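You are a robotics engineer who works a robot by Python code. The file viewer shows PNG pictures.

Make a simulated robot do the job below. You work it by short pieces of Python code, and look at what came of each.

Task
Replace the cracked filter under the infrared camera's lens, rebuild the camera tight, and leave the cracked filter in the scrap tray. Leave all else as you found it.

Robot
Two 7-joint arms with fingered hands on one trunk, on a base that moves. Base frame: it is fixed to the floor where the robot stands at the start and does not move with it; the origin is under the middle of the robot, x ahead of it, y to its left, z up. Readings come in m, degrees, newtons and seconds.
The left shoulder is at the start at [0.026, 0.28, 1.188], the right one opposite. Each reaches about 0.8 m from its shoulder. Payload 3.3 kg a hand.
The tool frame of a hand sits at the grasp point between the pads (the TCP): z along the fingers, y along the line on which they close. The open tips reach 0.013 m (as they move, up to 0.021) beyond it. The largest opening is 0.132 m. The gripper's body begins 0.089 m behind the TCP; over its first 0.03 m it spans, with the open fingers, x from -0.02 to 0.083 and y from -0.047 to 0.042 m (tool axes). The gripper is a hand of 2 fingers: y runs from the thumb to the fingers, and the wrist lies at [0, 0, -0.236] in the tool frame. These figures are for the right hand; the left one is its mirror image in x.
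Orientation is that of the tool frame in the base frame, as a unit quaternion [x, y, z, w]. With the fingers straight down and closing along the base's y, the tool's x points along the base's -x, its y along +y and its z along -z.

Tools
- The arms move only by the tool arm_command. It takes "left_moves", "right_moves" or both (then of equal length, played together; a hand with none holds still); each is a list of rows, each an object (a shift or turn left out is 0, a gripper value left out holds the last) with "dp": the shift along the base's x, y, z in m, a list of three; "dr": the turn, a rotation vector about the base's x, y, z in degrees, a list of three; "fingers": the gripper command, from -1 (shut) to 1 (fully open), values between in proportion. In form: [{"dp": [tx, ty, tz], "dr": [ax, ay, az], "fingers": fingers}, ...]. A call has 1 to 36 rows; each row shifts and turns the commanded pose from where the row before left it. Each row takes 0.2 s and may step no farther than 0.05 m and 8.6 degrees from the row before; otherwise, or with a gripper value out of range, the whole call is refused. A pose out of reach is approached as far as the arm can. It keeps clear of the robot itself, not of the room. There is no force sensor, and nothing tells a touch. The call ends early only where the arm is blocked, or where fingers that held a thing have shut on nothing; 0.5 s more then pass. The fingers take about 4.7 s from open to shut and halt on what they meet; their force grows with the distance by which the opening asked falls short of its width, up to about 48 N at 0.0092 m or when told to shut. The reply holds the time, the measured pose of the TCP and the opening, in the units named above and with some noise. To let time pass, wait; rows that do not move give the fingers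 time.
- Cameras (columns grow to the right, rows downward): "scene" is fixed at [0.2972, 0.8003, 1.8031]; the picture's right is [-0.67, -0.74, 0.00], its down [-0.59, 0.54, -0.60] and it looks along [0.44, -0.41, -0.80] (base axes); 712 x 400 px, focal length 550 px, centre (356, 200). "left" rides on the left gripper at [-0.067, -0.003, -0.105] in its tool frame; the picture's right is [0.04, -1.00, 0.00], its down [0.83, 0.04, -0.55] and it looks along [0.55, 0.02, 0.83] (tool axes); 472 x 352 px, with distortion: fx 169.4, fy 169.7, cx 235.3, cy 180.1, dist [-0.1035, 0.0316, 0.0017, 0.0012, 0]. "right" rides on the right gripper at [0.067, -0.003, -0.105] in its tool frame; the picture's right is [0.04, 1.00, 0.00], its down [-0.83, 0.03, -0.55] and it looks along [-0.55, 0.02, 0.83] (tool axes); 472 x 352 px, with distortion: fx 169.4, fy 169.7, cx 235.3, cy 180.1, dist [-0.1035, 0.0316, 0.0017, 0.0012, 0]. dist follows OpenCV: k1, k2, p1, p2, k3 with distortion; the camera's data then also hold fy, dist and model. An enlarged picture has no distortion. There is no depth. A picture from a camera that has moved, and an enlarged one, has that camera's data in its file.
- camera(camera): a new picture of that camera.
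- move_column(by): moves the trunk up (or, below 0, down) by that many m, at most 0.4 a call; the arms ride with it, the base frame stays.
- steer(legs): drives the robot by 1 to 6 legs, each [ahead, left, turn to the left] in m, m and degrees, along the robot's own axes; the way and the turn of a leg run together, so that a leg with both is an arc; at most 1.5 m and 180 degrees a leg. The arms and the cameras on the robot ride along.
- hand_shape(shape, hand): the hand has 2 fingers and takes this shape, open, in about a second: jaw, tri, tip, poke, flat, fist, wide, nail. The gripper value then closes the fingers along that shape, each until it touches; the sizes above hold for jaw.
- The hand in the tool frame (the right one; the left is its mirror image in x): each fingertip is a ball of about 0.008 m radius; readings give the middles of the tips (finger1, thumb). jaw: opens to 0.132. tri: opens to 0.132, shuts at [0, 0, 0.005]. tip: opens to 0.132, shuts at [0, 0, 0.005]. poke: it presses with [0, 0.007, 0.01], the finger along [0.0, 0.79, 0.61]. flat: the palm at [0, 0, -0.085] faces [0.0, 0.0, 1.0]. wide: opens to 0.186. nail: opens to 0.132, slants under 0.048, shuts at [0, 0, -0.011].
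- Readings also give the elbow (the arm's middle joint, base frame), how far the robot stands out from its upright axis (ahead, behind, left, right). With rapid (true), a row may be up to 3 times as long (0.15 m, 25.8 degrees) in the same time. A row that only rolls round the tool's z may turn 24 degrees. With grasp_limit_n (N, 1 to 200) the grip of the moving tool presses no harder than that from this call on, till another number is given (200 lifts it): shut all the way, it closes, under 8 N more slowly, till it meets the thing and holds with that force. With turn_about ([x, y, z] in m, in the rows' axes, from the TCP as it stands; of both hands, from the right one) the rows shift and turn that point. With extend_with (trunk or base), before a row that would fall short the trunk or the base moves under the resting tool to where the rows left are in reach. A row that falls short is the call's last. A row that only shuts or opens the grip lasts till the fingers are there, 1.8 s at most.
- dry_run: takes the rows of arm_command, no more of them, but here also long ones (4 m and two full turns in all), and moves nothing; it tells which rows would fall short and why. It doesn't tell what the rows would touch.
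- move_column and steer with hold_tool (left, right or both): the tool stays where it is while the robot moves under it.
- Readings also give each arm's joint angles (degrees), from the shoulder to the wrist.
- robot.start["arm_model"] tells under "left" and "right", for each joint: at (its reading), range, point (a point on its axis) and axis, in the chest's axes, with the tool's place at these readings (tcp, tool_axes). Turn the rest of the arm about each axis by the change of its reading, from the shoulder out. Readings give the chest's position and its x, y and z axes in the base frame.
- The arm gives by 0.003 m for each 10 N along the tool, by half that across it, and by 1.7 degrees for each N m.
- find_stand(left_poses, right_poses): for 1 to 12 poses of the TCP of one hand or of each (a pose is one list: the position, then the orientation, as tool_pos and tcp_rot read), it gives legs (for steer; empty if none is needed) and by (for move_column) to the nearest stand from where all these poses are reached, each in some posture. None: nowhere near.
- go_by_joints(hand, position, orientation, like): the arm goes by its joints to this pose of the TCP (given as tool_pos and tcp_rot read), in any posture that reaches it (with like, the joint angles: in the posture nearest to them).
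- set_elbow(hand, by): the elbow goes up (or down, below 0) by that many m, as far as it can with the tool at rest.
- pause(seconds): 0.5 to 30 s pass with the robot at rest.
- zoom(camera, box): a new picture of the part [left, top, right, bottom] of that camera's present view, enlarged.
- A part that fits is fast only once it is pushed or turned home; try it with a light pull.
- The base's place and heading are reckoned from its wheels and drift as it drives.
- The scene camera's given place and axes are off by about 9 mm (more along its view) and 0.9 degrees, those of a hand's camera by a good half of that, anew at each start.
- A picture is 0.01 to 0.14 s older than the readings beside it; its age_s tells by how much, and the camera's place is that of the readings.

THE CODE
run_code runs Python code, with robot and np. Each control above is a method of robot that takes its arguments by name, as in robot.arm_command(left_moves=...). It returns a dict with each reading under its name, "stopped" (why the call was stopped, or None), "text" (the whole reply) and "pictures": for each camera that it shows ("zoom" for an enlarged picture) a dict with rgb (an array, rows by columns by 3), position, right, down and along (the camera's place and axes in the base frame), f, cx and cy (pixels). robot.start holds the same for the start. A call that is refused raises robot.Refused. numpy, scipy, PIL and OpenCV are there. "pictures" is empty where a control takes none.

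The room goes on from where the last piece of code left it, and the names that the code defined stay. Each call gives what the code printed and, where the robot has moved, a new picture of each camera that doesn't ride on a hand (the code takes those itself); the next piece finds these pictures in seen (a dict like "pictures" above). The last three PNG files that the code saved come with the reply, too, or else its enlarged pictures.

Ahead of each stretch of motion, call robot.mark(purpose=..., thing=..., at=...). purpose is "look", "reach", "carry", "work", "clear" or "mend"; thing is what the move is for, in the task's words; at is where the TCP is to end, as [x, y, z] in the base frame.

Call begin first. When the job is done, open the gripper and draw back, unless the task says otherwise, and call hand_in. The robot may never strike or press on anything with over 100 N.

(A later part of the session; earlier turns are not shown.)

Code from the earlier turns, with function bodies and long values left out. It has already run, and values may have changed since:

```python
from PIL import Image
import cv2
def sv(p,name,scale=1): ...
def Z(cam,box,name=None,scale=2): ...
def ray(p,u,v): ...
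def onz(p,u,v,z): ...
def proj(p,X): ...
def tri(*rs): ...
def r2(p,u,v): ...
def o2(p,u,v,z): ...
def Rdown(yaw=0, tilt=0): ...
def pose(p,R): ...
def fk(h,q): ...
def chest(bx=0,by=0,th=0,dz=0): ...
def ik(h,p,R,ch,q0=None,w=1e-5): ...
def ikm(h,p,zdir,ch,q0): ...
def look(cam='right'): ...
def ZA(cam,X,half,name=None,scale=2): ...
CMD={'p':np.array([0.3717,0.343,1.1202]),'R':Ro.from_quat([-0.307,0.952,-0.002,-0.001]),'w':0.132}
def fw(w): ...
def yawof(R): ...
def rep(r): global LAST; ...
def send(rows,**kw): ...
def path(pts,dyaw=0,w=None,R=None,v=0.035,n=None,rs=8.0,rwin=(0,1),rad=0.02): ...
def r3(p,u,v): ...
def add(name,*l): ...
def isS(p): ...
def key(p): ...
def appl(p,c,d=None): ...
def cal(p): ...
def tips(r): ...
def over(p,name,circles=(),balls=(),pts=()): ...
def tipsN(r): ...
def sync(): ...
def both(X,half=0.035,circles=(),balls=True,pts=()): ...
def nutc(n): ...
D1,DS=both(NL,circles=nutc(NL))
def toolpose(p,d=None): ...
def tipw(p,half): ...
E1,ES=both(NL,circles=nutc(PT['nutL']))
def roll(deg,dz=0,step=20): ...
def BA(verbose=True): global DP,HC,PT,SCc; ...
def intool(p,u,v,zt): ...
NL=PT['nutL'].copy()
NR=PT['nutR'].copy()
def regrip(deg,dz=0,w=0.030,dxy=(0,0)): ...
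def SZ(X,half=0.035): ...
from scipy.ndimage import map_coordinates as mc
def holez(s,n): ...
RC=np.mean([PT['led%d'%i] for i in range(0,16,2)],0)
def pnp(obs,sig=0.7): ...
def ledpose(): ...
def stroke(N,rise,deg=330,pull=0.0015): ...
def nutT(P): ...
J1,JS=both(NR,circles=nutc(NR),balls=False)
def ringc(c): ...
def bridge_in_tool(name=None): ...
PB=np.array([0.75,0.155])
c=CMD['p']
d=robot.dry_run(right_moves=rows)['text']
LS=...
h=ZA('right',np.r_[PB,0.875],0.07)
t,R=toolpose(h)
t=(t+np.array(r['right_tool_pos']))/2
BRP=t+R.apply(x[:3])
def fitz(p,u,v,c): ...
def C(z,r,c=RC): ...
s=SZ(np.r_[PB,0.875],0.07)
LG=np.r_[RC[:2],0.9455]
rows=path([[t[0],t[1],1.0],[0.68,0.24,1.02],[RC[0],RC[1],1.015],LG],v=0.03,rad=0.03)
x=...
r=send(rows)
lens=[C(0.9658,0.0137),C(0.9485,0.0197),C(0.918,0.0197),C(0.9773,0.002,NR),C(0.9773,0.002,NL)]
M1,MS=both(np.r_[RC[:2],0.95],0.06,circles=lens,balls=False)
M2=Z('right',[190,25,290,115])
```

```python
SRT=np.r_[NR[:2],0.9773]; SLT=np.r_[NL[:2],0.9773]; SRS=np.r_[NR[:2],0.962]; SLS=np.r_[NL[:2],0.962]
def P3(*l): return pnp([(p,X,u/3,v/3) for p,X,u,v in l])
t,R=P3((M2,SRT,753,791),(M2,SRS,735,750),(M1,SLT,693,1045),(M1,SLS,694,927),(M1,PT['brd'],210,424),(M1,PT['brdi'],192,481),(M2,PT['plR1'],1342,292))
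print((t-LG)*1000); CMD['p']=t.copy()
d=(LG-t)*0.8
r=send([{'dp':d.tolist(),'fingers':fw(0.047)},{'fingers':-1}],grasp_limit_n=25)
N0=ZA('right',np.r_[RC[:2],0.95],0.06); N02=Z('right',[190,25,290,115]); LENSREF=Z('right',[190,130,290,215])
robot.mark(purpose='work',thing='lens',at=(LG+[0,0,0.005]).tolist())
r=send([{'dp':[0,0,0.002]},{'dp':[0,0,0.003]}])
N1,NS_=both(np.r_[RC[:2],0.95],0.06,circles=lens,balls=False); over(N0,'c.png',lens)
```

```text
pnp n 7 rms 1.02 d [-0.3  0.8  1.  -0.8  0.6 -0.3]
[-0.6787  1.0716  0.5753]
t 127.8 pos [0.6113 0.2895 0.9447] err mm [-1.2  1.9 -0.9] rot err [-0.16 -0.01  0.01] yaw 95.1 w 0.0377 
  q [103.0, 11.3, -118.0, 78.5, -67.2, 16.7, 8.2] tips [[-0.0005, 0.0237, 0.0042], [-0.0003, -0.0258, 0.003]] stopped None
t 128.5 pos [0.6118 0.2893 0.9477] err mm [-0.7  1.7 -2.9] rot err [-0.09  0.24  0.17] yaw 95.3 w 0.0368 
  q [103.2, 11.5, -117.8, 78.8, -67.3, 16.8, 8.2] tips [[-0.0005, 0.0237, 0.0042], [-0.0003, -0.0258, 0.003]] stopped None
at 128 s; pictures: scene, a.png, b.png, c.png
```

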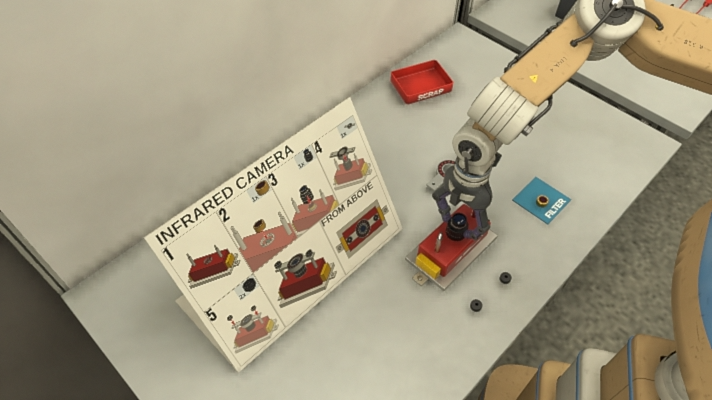

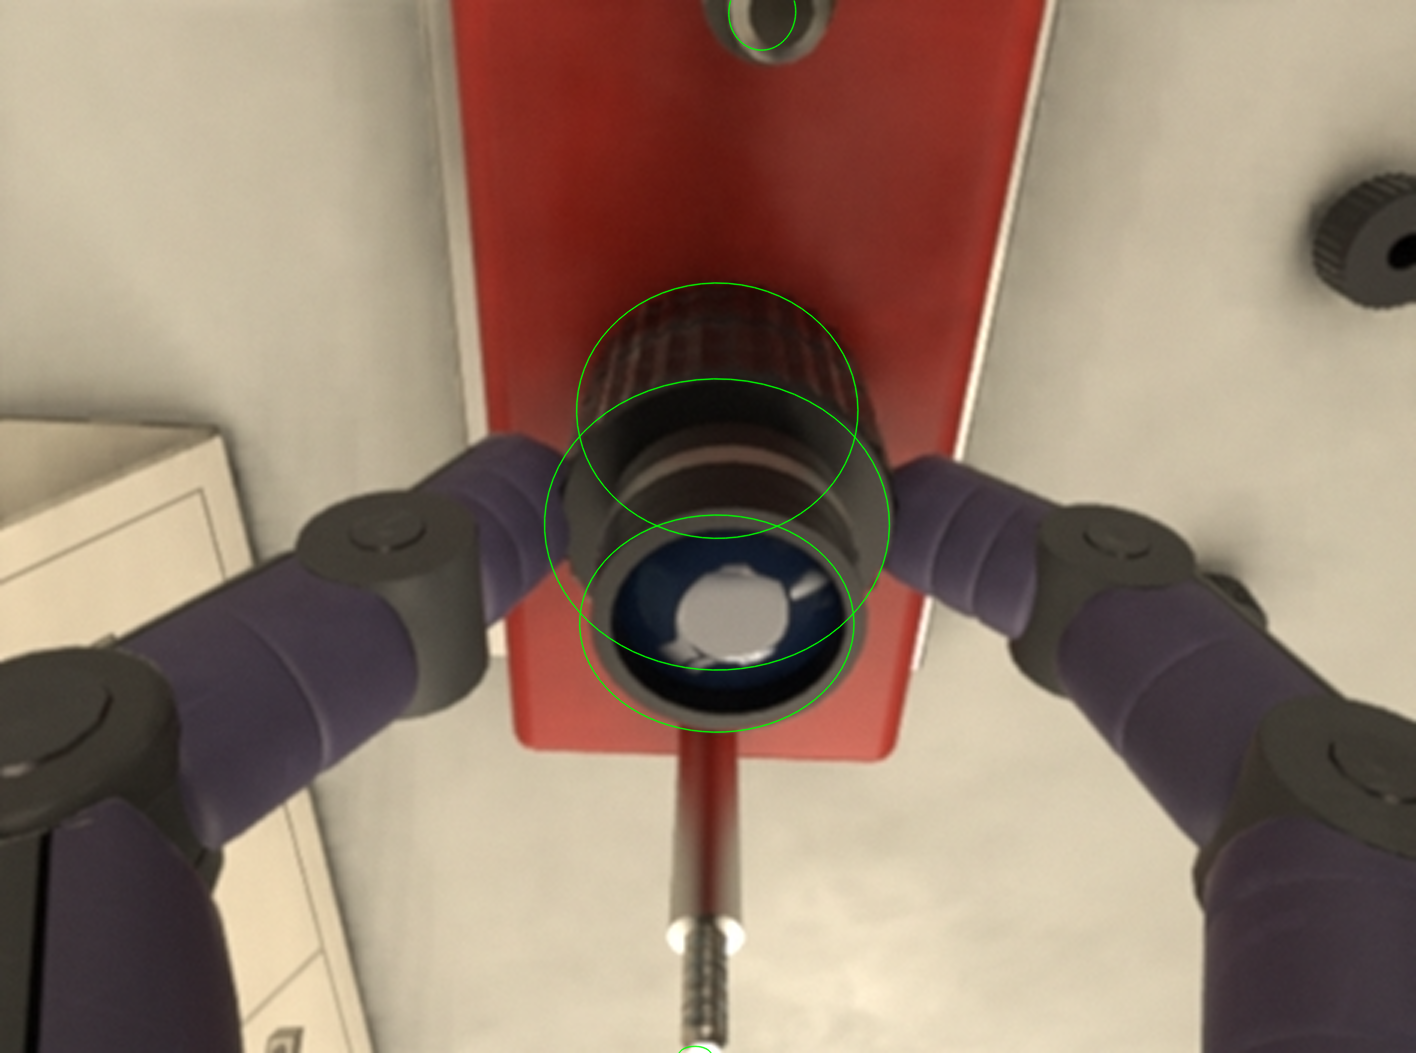

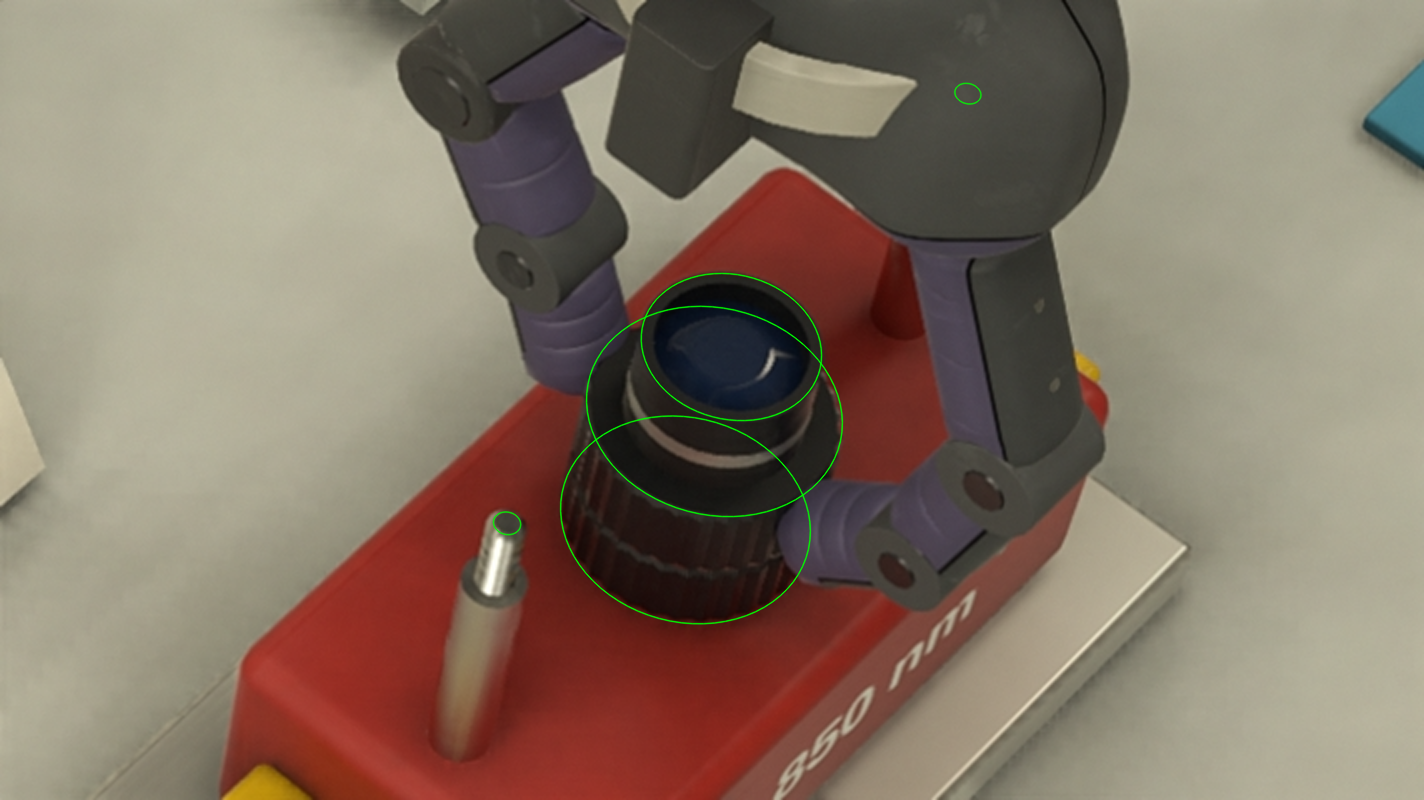

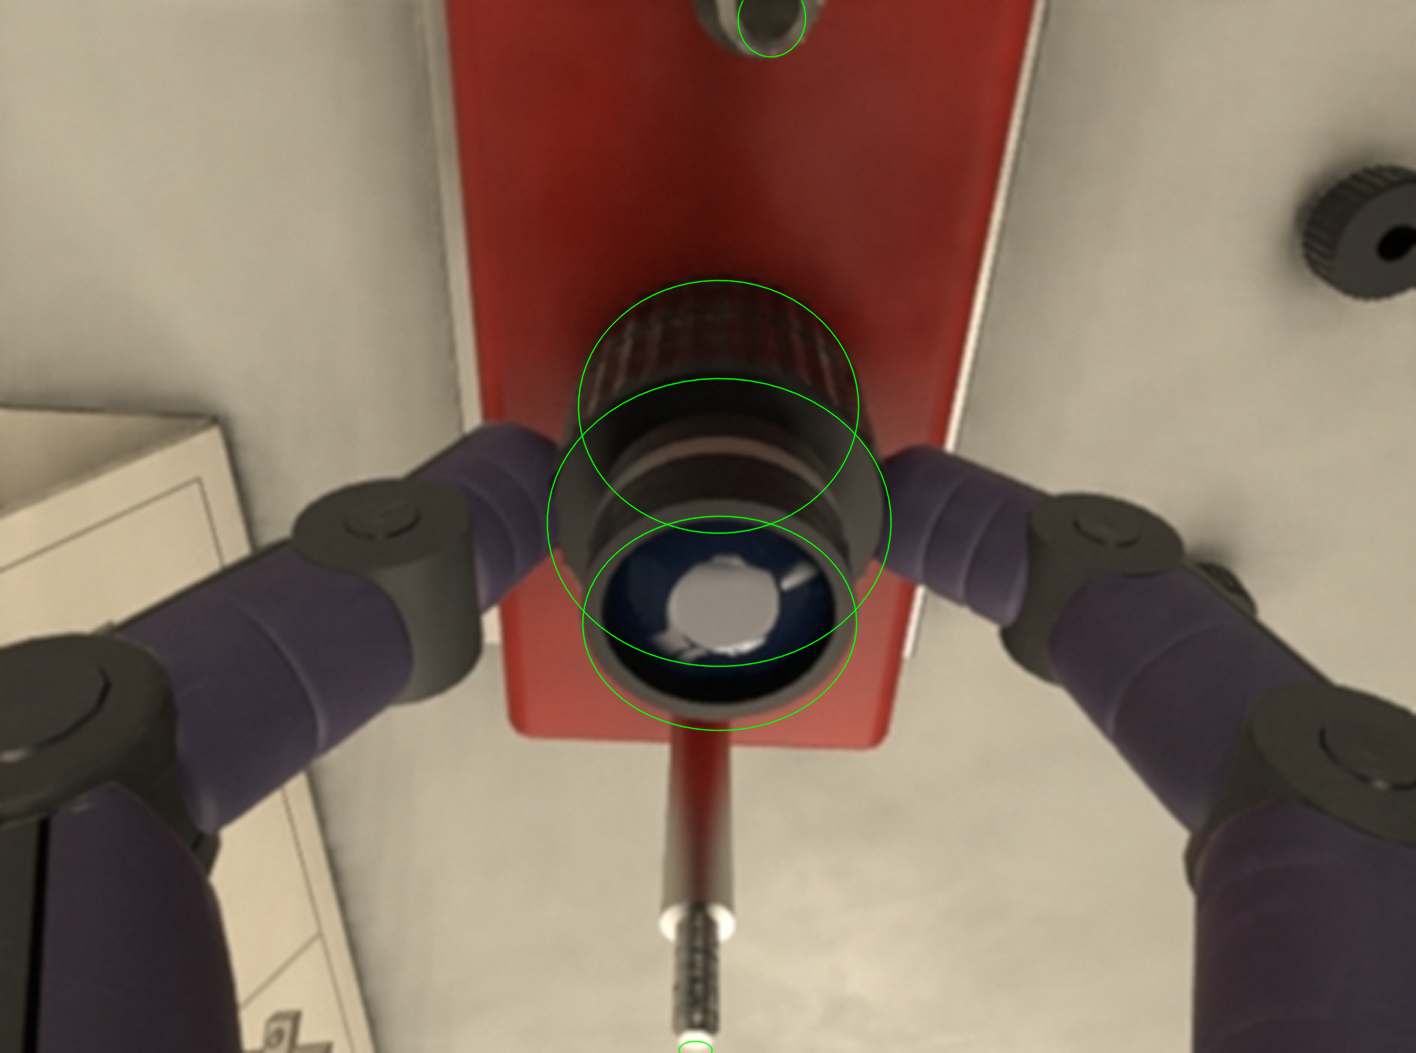

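```python
S_a=SZ([RC[0],RC[1],0.945],0.032)
r=send([{'dp':[0,0,-0.0015],'dr':[0,0,4]},{'dp':[0,0,-0.001],'dr':[0,0,7]}]+[{'dr':[0,0,8.5]}]*4)
S_b=SZ([RC[0],RC[1],0.945],0.032)
over(S_a,'a.png',lens[:1]); over(S_b,'b.png',lens[:1]); ZA('right',np.r_[RC[:2],0.95],0.06,'c.png',3);
```

```text
t 130.0 pos [0.6135 0.2863 0.9464] err mm [ 1.  -1.3 -1.7] rot err [-0.32  0.12  0.28] yaw 140.4 w 0.0365 
  q [106.9, 9.7, -125.4, 80.7, -60.3, 20.8, -33.2] tips [[0.0006, 0.0222, 0.004], [-0.0003, -0.0258, 0.003]] stopped None
at 130 s; pictures: scene, a.png, b.png, c.png
```

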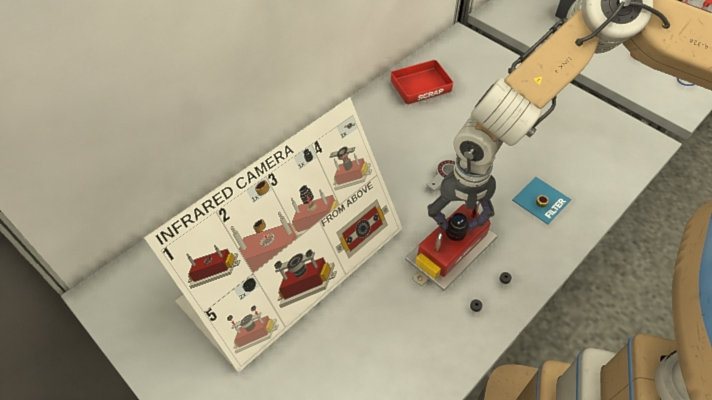

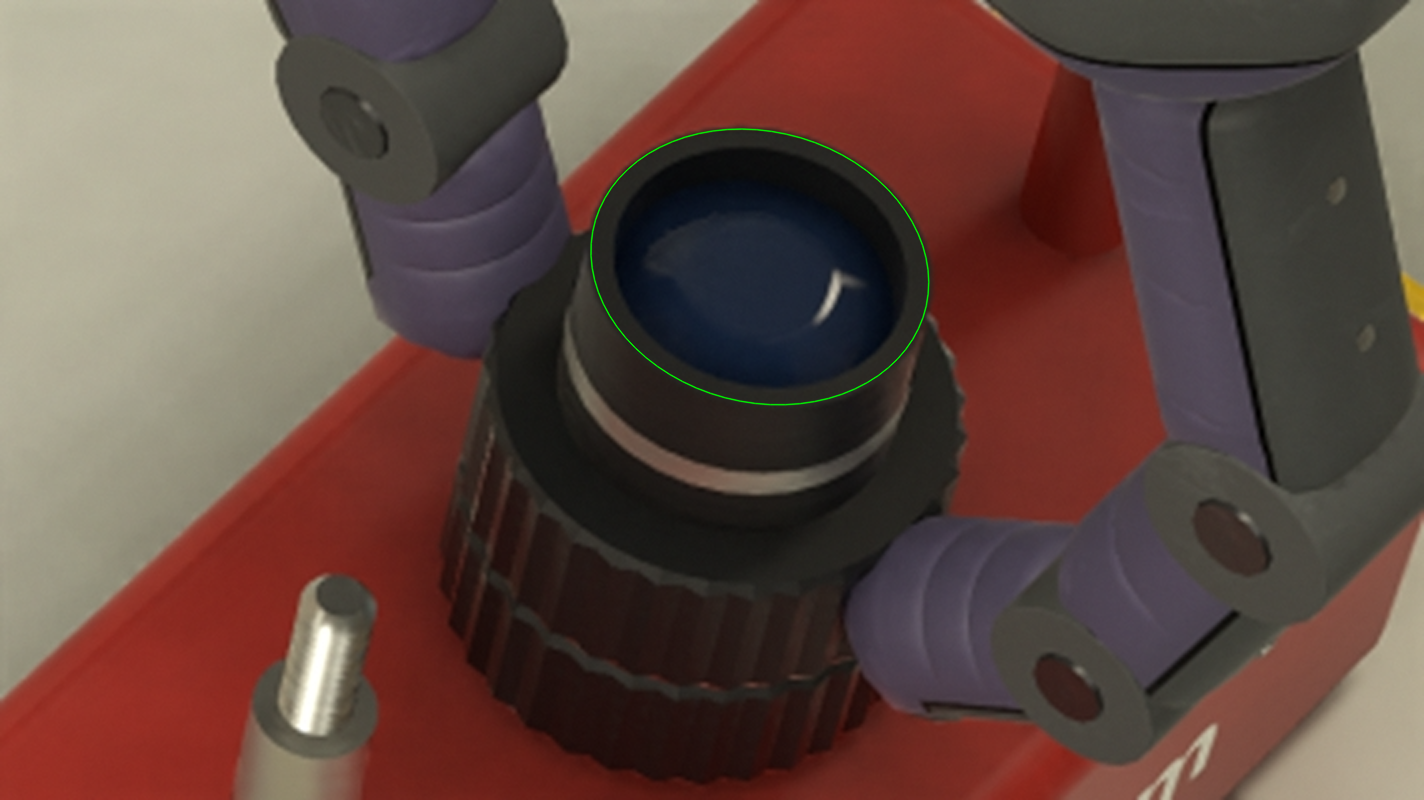

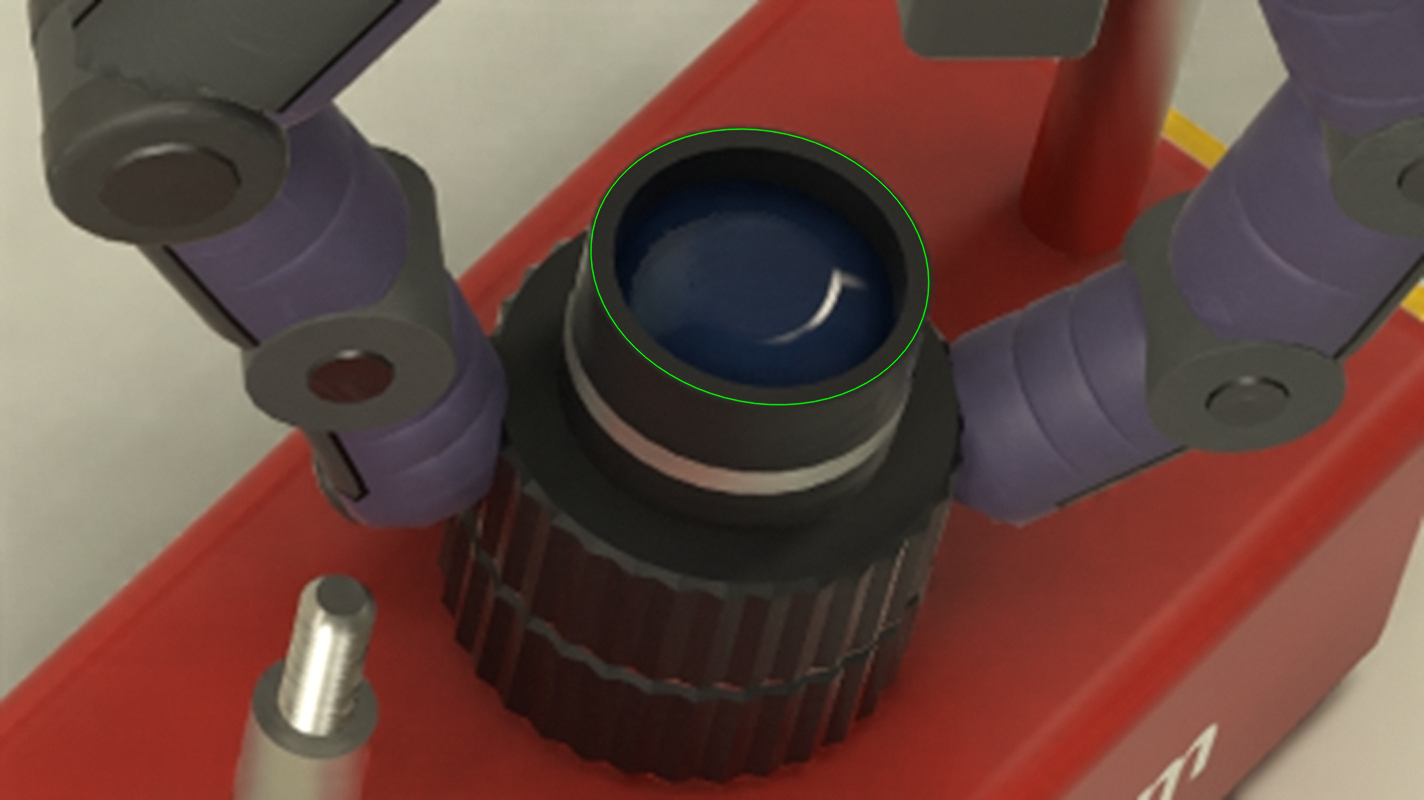

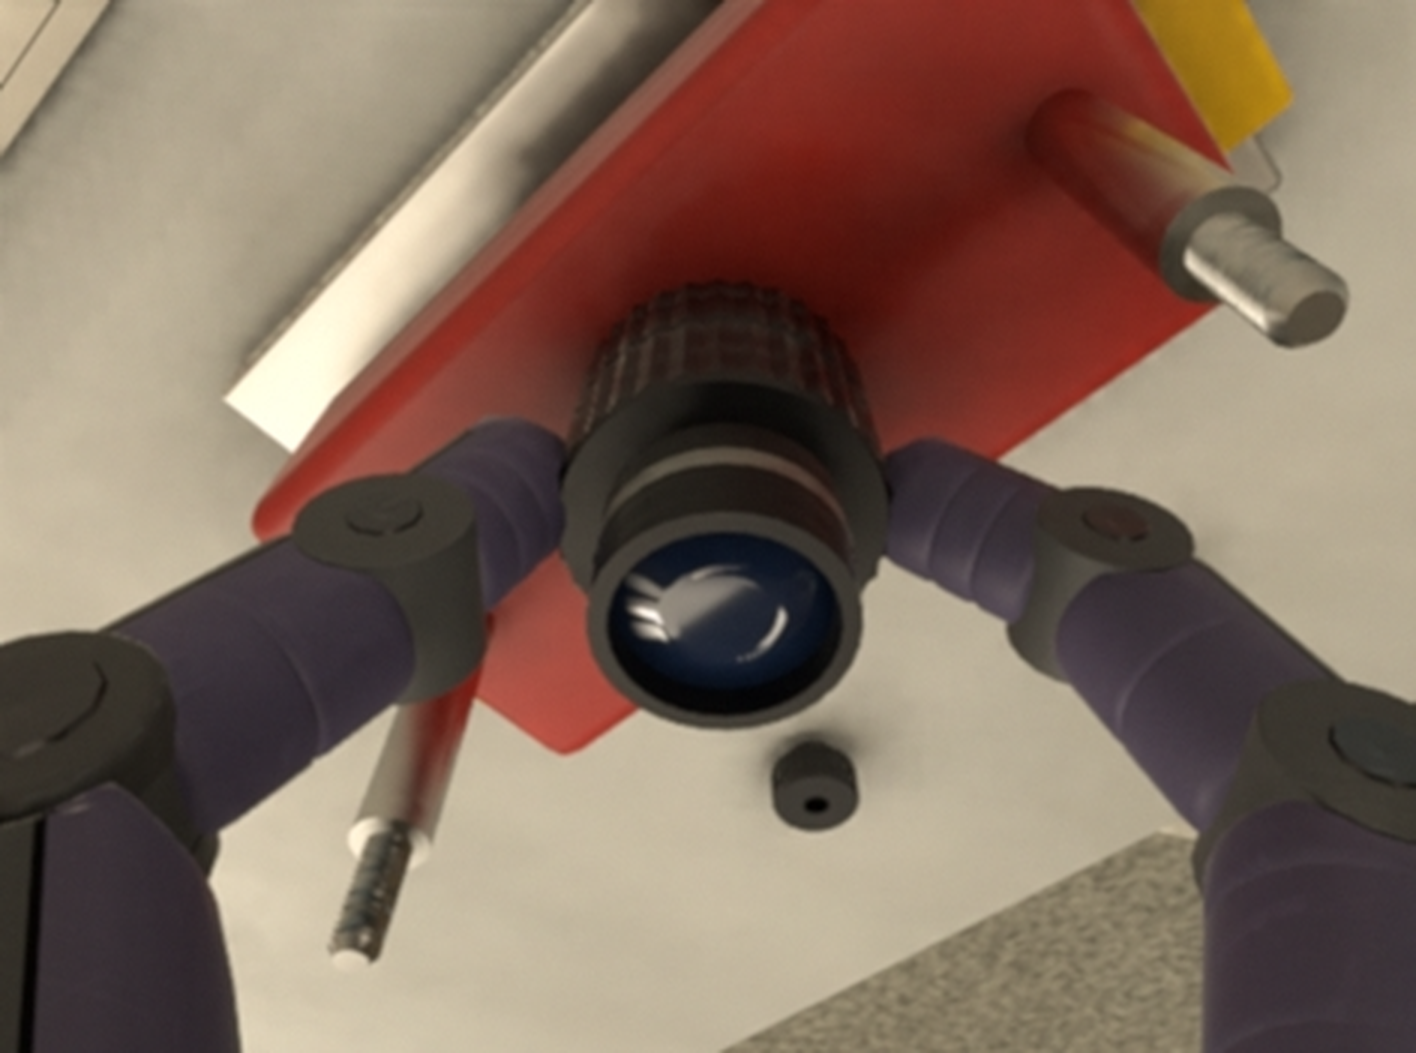

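```python
def lensz(s,c=RC,z0=0.9658,rng=(-0.002,0.012)):
    """rise of the lens from its light band, in a scene zoom"""
    q=cal(s); g=s['rgb'].astype(float).mean(2)
    a0=np.arctan2(*(q['position']-c)[1::-1]); a=a0+np.radians(np.linspace(-35,35,40))
    e=np.stack([np.cos(a),np.sin(a),0*a],1)*0.0138
    zs=np.arange(-0.0135+rng[0],-0.0065+rng[1],0.00005)
    pr=np.array([np.median(mc(g,(proj(q,np.r_[c[:2],z0+z]+e)-.5).T[::-1],order=1)) for z in zs])
    i=pr.argmax(); th=(pr.max()+np.median(pr))/2; lo=i; hi=i
    while lo>0 and pr[lo]>th: lo-=1
    while hi<len(pr)-1 and pr[hi]>th: hi+=1
    w=pr[lo:hi+1]-th; w=np.clip(w,0,None)
    return round(float((zs[lo:hi+1]*w).sum()/w.sum()*1000),3),round(float(zs[hi]-zs[lo])*1000,2)
print(lensz(LS),lensz(S_a),lensz(S_b))
def unwrap(s,c=RC,r=0.0197,z=(0.917,0.950)):
    q=cal(s); a0=np.arctan2(*(q['position']-c)[1::-1]); a=a0+np.radians(np.linspace(-70,70,1400)); zs=np.linspace(z[1],z[0],260)
    A,Zz=np.meshgrid(a,zs); X=np.stack([c[0]+r*np.cos(A),c[1]+r*np.sin(A),Zz],-1).reshape(-1,3); uv=(proj(q,X)-.5).reshape(260,1400,2).astype(np.float32)
    return np.clip(cv2.remap(s['rgb'],uv[...,0],uv[...,1],cv2.INTER_CUBIC)*3.0,0,255).astype(np.uint8)
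Image.fromarray(np.vstack([unwrap(s) for s in (LS,S_a,S_b)])).save('a.png')
```

```text
(-11.241, 3.1) (-11.318, 3.05) (-11.247, 3.05)
at 130 s; pictures: a.png
```

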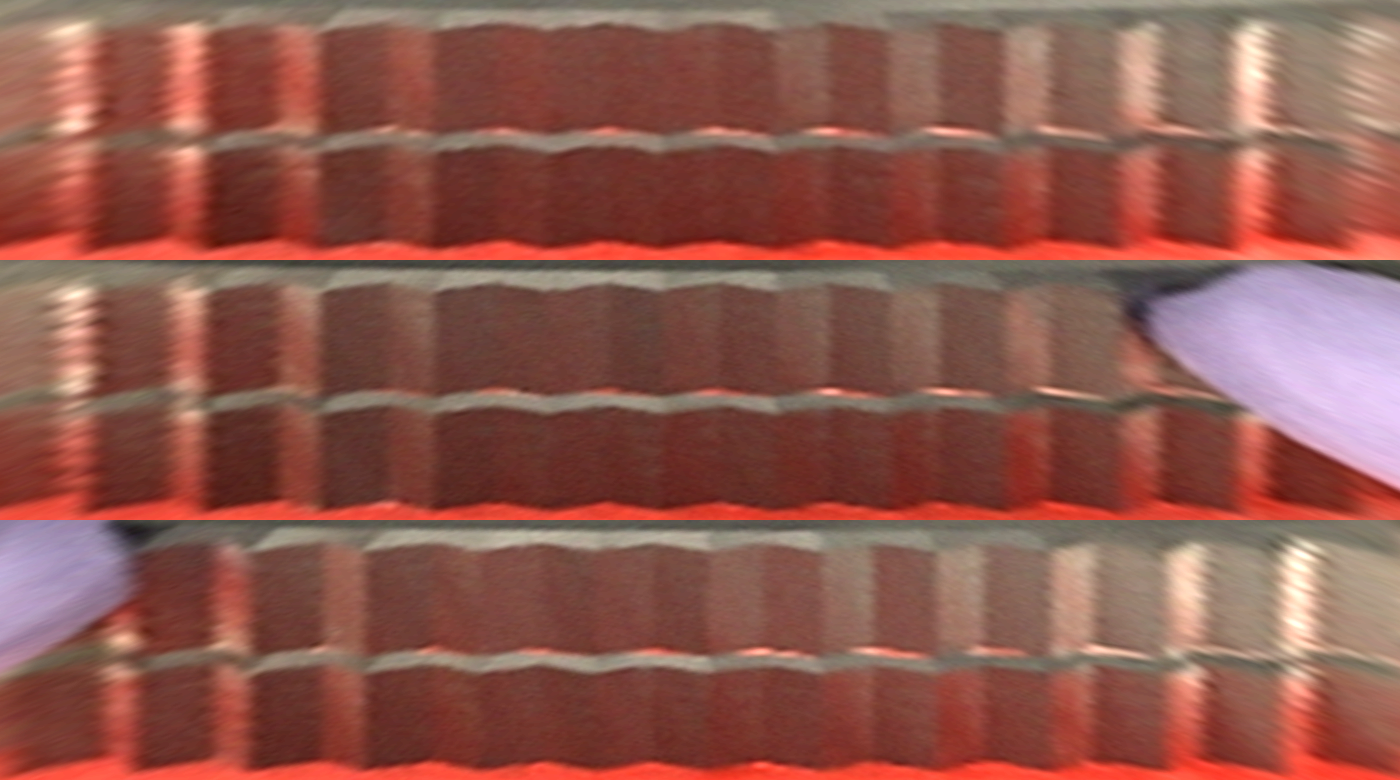

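```python
for hp,huv,sp,suv in ((D1,(109,535),DS,(1130,533)),(J1,(93,530),JS,(1137,433)),(E1,(252,530),ES,(997,487)),(E1,(1302,535),ES,(333,297))):
    X,e=tri(r3(cal(hp),*huv),r2(cal(sp),*suv)); t,R=toolpose(hp); print(R.inv().apply(X-t)*1000,e[0])
# outline of the finger in the tool's y-z plane from the scene view JS (opening 0.035)
t,R=toolpose(J1)
def onx(p,u,v,x):
    o,d=r2(cal(p),u,v); o=R.inv().apply(o-t); d=R.inv().apply(d); return ((o+d*(x-o[0])/d[0])*1000).round(1)
for n_,uv,x in (('disc out',(195,335),0.009),('disc low',(285,396),0.009),('disc in',(373,350),0.009),('axle',(283,345),0.009),('axle2',(228,110),0.01),('disc2 out',(129,100),0.01),('back',(296,400),0.0),('back',(375,478),0.0),('tip',(405,493),0)): print(n_,onx(JS,*uv,x))
```

```text
[  8.4001 -34.084  -14.4508] 0.00015711866570120893
[  8.7541 -34.3835 -15.3201] 3.2216873316786507e-05
[  9.8308 -25.0903 -17.4919] 0.0006076470595563489
[ 6.4642 33.526  -8.6693] 0.0008293569369658246
disc out [  9.   48.6 -11.8]
disc low [ 9.  39.5 -4.7]
disc in [  9.   32.9 -13. ]
axle [  9.   40.8 -12. ]
axle2 [ 10.   50.4 -45.1]
disc2 out [ 10.   58.9 -44.7]
back [ 0.  37.3  7.2]
back [ 0.  28.6 17.2]
tip [ 0.  25.6 18.9]
at 130 s; pictures: none, as the robot has not moved
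```

```python
LN=np.r_[RC[:2],0.9665]
robot.mark(purpose='work',thing='lens',at=LN.tolist())
dz=LN[2]-CMD['p'][2]+0.0005
rows=[{'fingers':fw(0.046)}]+[{'dp':[0,0,dz/4],'dr':[0,0,-8]}]*4+[{'dr':[0,0,-6.5],'fingers':fw(0.033)}]*2
r=send(rows)
O1,OS=both(np.r_[RC[:2],0.96],0.065,circles=lens,balls=False)
O2=ZA('right',SRS,0.025); over(O2,'c.png',lens)
```

```text
t 132.5 pos [0.6116 0.2862 0.9668] err mm [-0.9 -1.4 -0.2] rot err [ 0.08 -0.08  0.33] yaw 95.4 w 0.0316 
  q [104.8, 12.7, -115.1, 80.1, -70.4, 17.0, 7.7] tips [[-0.0001, 0.0249, 0.0052], [-0.0005, -0.0251, 0.0043]] stopped None
at 132 s; pictures: scene, a.png, b.png, c.png
```

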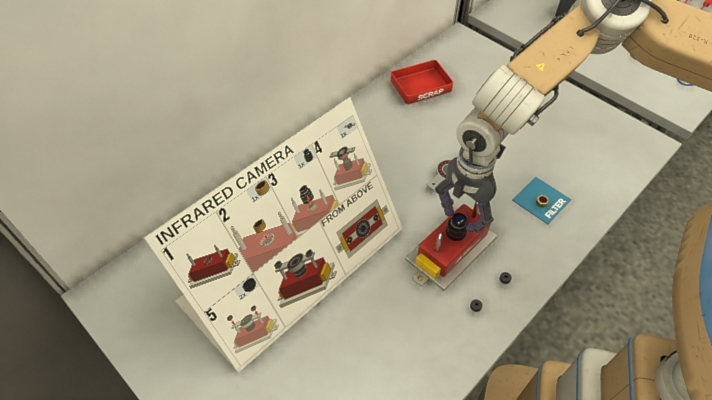

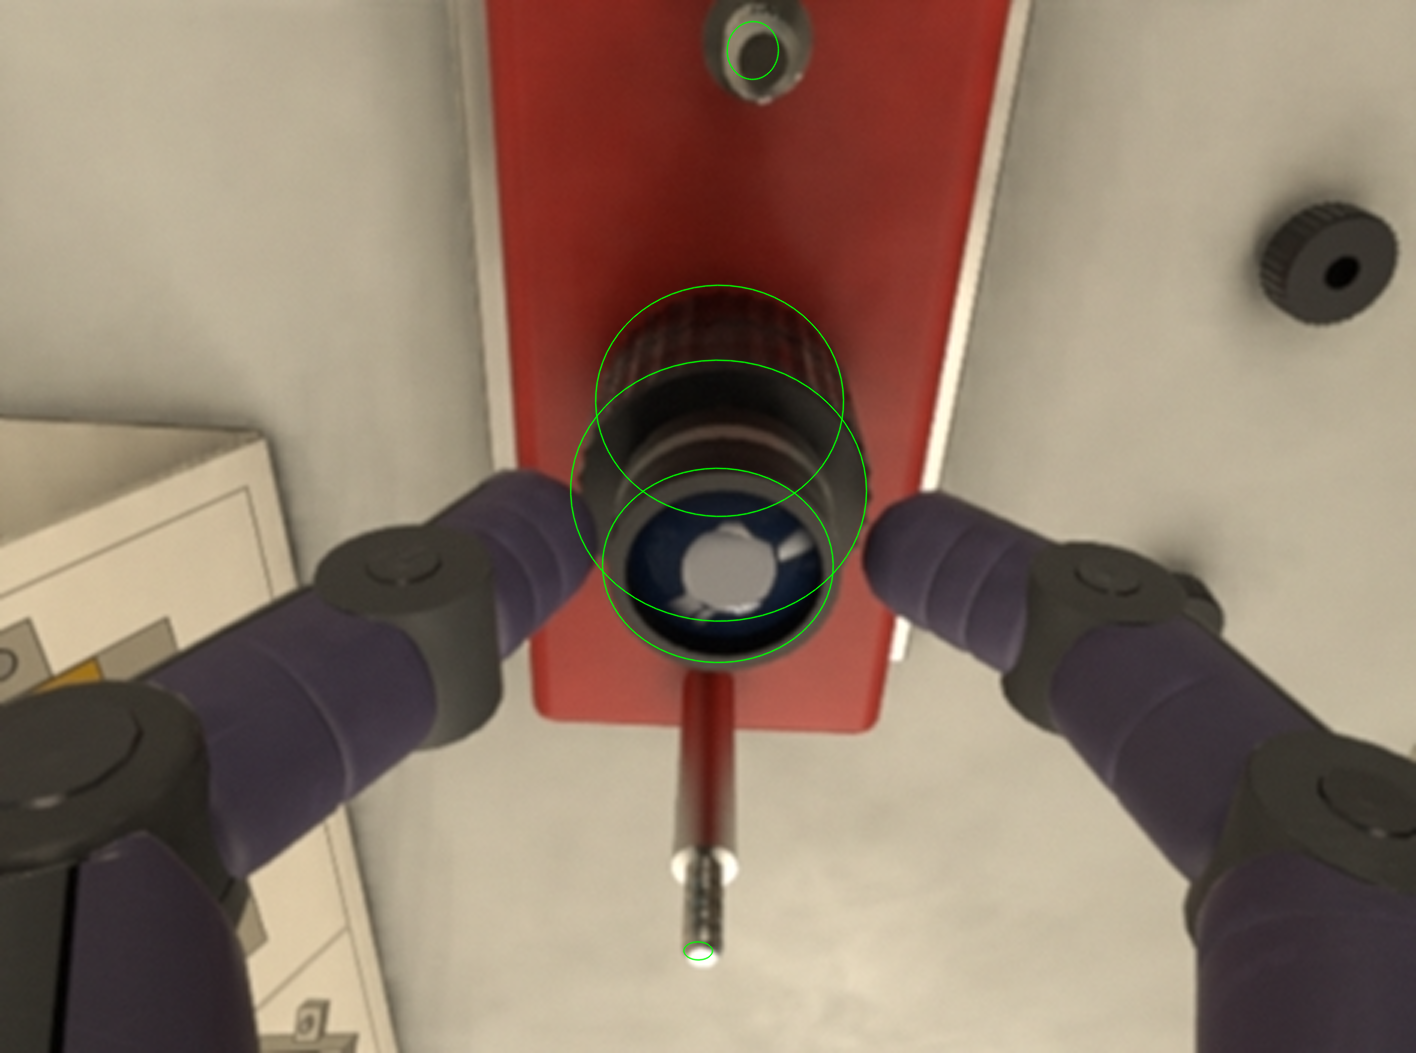

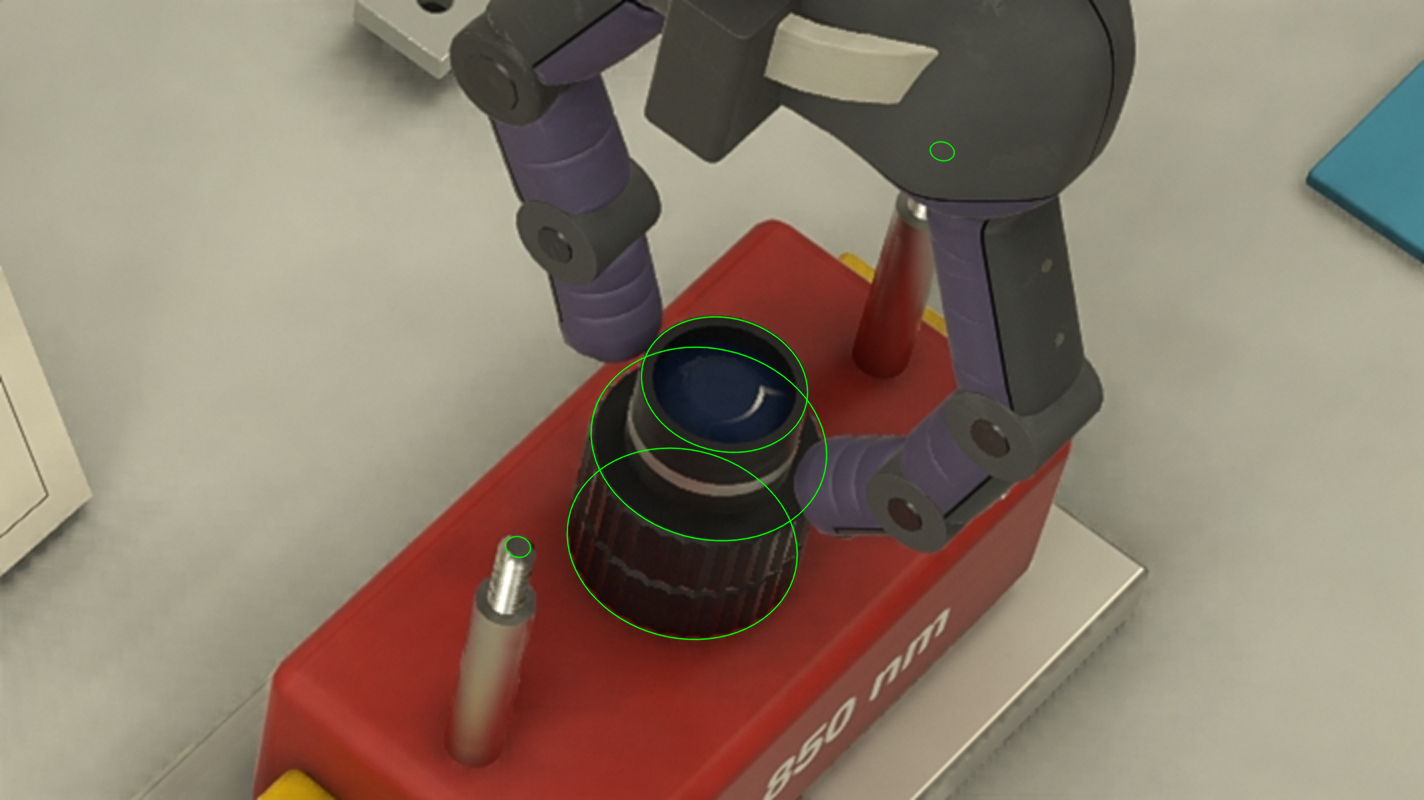

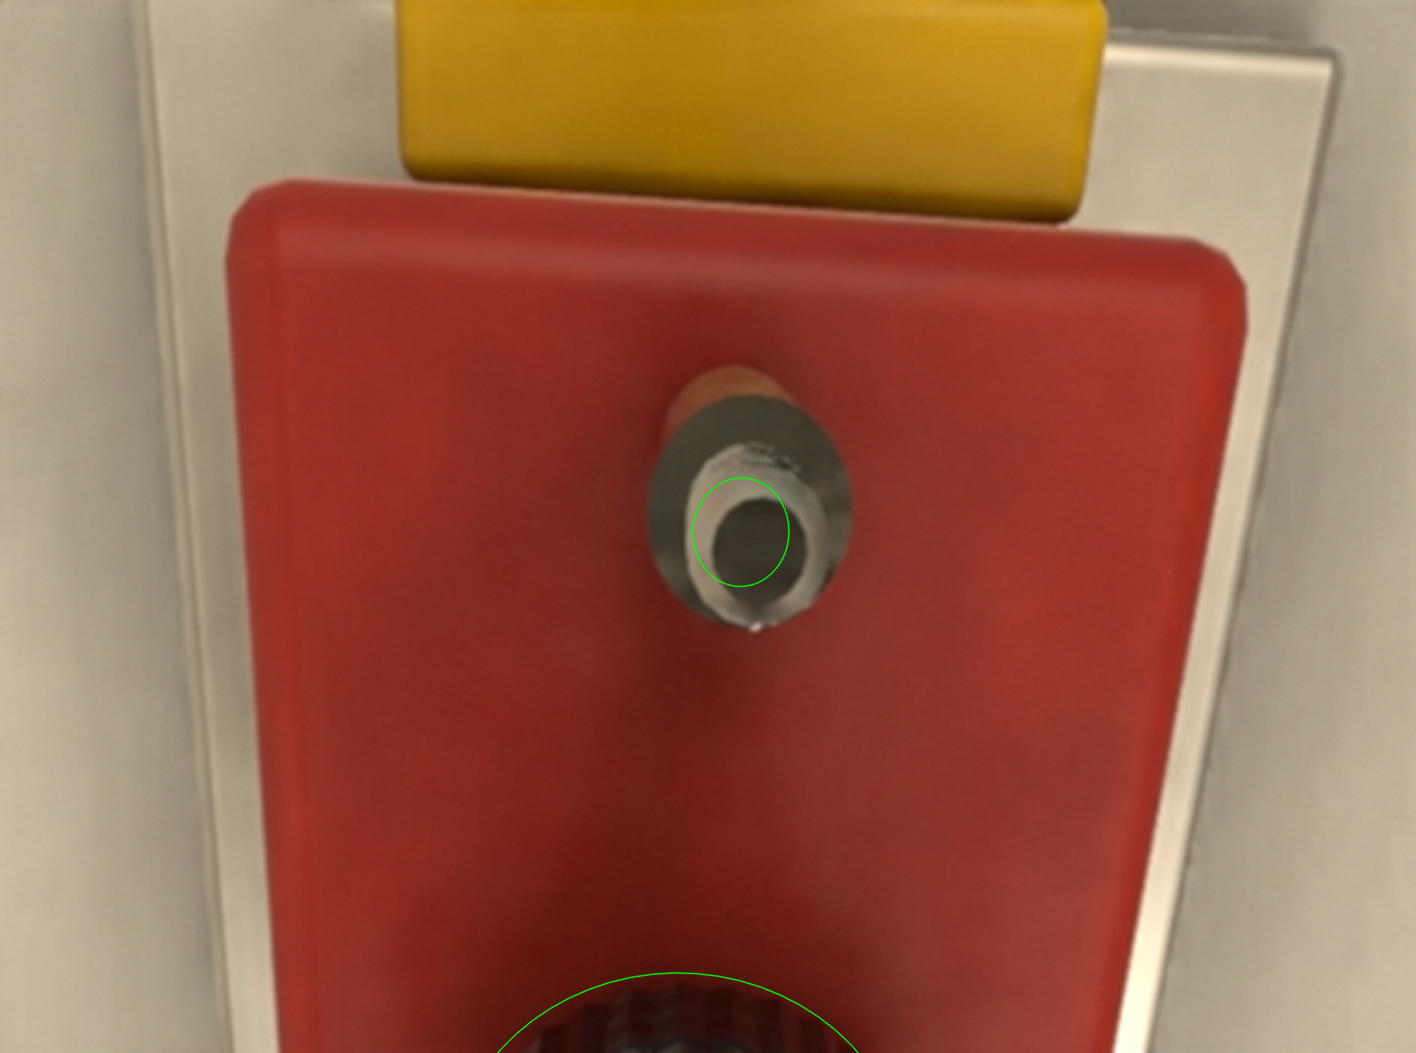

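```python
t,R=P3((O2,SRT,759,551),(O2,SRS,750,513),(O1,SLT,702,957),(O1,SLS,705,866),(O1,PT['brd'],263,436),(O1,PT['brdi'],246,488),(O2,PT['plR1'],1333,65))
print((t-LN)*1000); CMD['p']=t.copy(); d=(LN-t)
r=send([{'dp':(d/4).tolist(),'dr':[0,0,-17]}]*4)
O3,OS3=both(np.r_[RC[:2],0.97],0.06,circles=lens,balls=False)
```

```text
pnp n 7 rms 0.69 d [ 0.8 -0.4 -0.2 -0.4 -1.1  1.8]
[-0.8163 -1.5834  0.3107]
t 133.9 pos [0.6133 0.2873 0.9654] err mm [ 0.7 -0.1 -1.1] rot err [ 0.17 -0.2   0.31] yaw 27.4 w 0.0317 
  q [104.3, 12.3, -115.0, 78.9, -70.7, 16.9, 75.1] tips [[-0.0001, 0.0249, 0.0052], [-0.0005, -0.0251, 0.0043]] stopped None
at 134 s; pictures: scene, a.png, b.png
```

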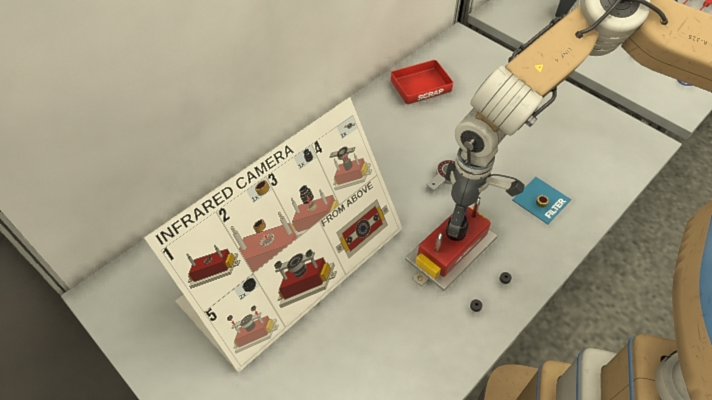

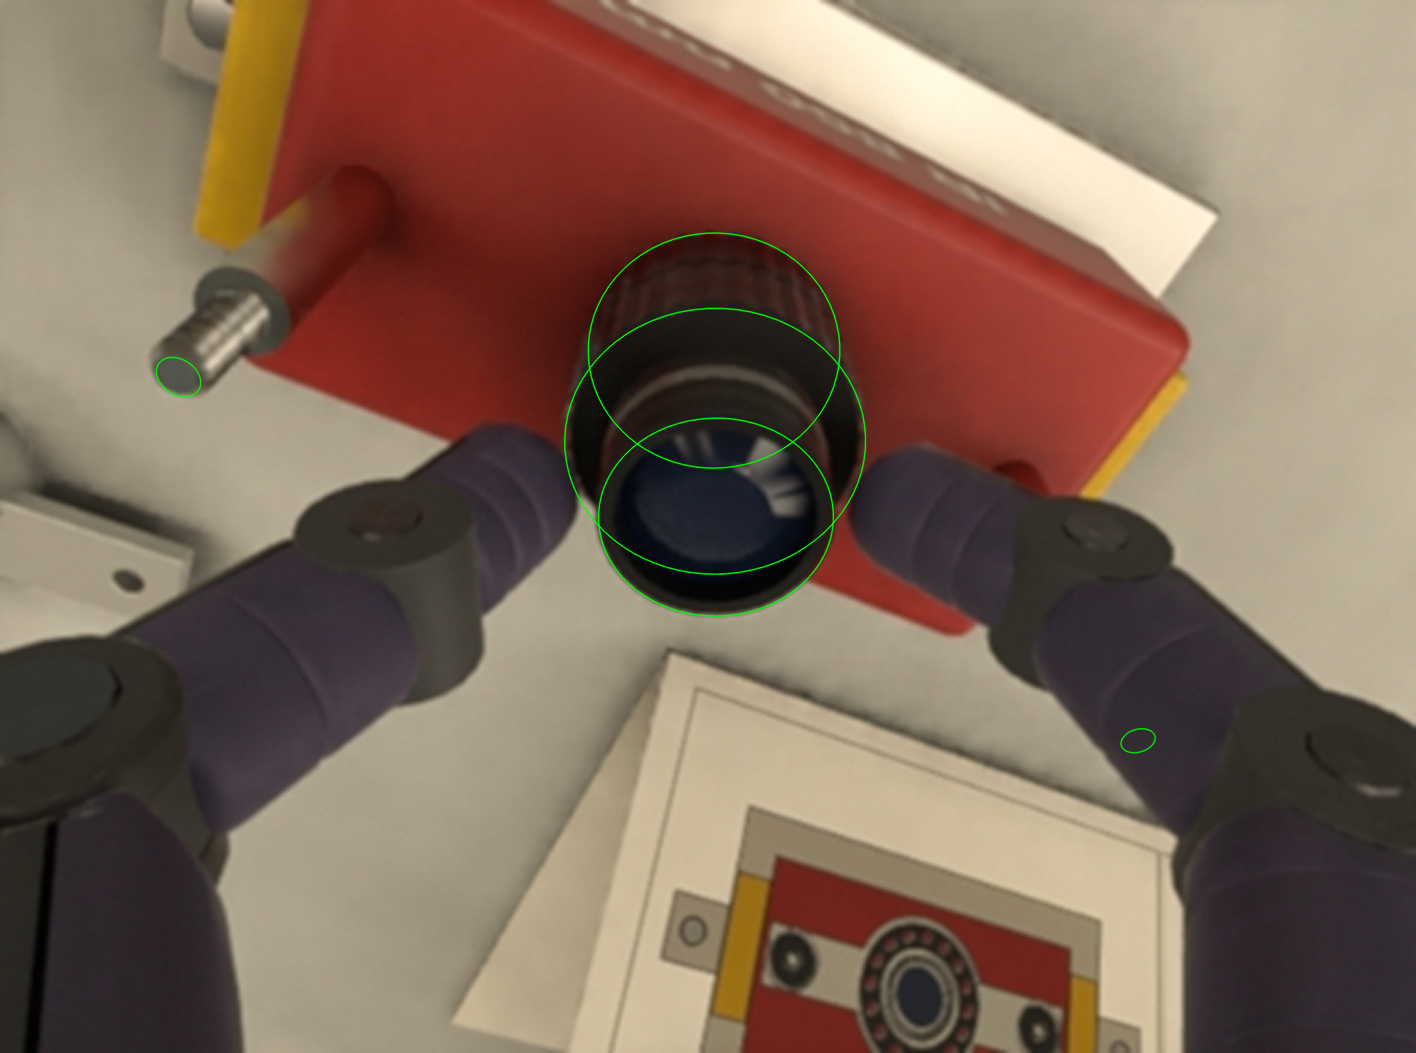

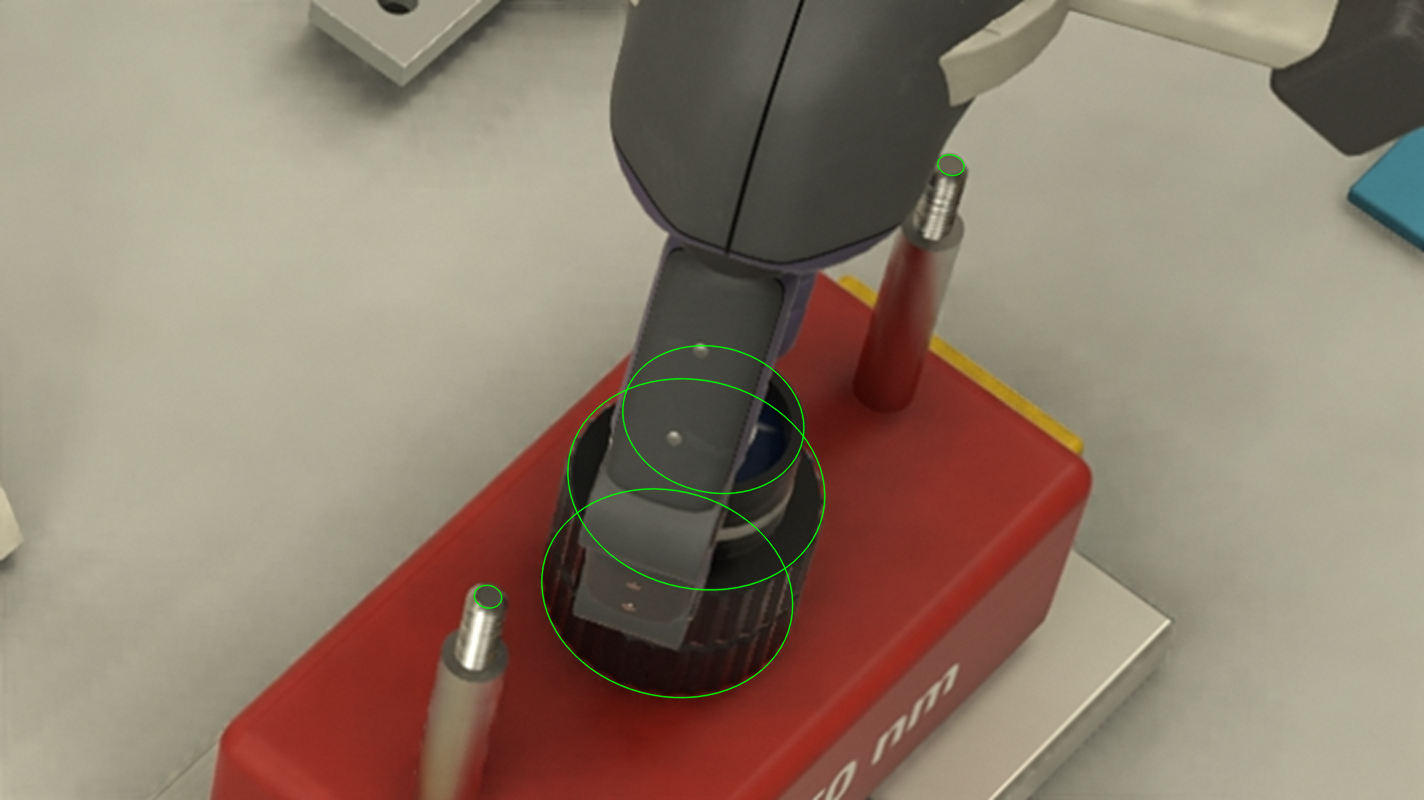

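```python
def onx3(p,u,v,x):
    t,R=toolpose(p); o,d=r3(cal(p),u,v); o=R.inv().apply(o-t); d=R.inv().apply(d); return ((o+d*(x-o[0])/d[0])*1000).round(1)
k1=onx3(O3,1172,548,0.009); print(onx3(O3,1096,532,0.009),k1,onx3(O3,296,530,0.009),toolpose(O3)[0])
if np.hypot(k1[0],k1[1])<51:
    r=send([{'dr':[0,0,-11]}]*3+[{'dr':[0,0,-17.4]}]*3+[{'fingers':-1}]+roll(328,0.0018,step=22),grasp_limit_n=30)
    h,s=both(np.r_[RC[:2],0.96],0.04,circles=lens,balls=False); print(lensz(s))
```

```text
[  9.   38.6 -12.2] [  9.   45.5 -14.7] [  9.  -40.8 -17.8] [0.6129 0.2875 0.966 ]
t 139.7 pos [0.6135 0.2886 0.9657] err mm [ 0.9  1.2 -2.6] rot err [-0.32 -0.16  0.34] yaw -89.8 w 0.0229 
  q [113.6, 7.2, -133.4, 83.8, -52.1, 26.4, -157.6] tips [[0.0004, 0.0182, 0.0051], [0.0, -0.0189, 0.0036]] stopped None
(-10.501, 3.15)
at 140 s; pictures: scene, a.png, b.png
```

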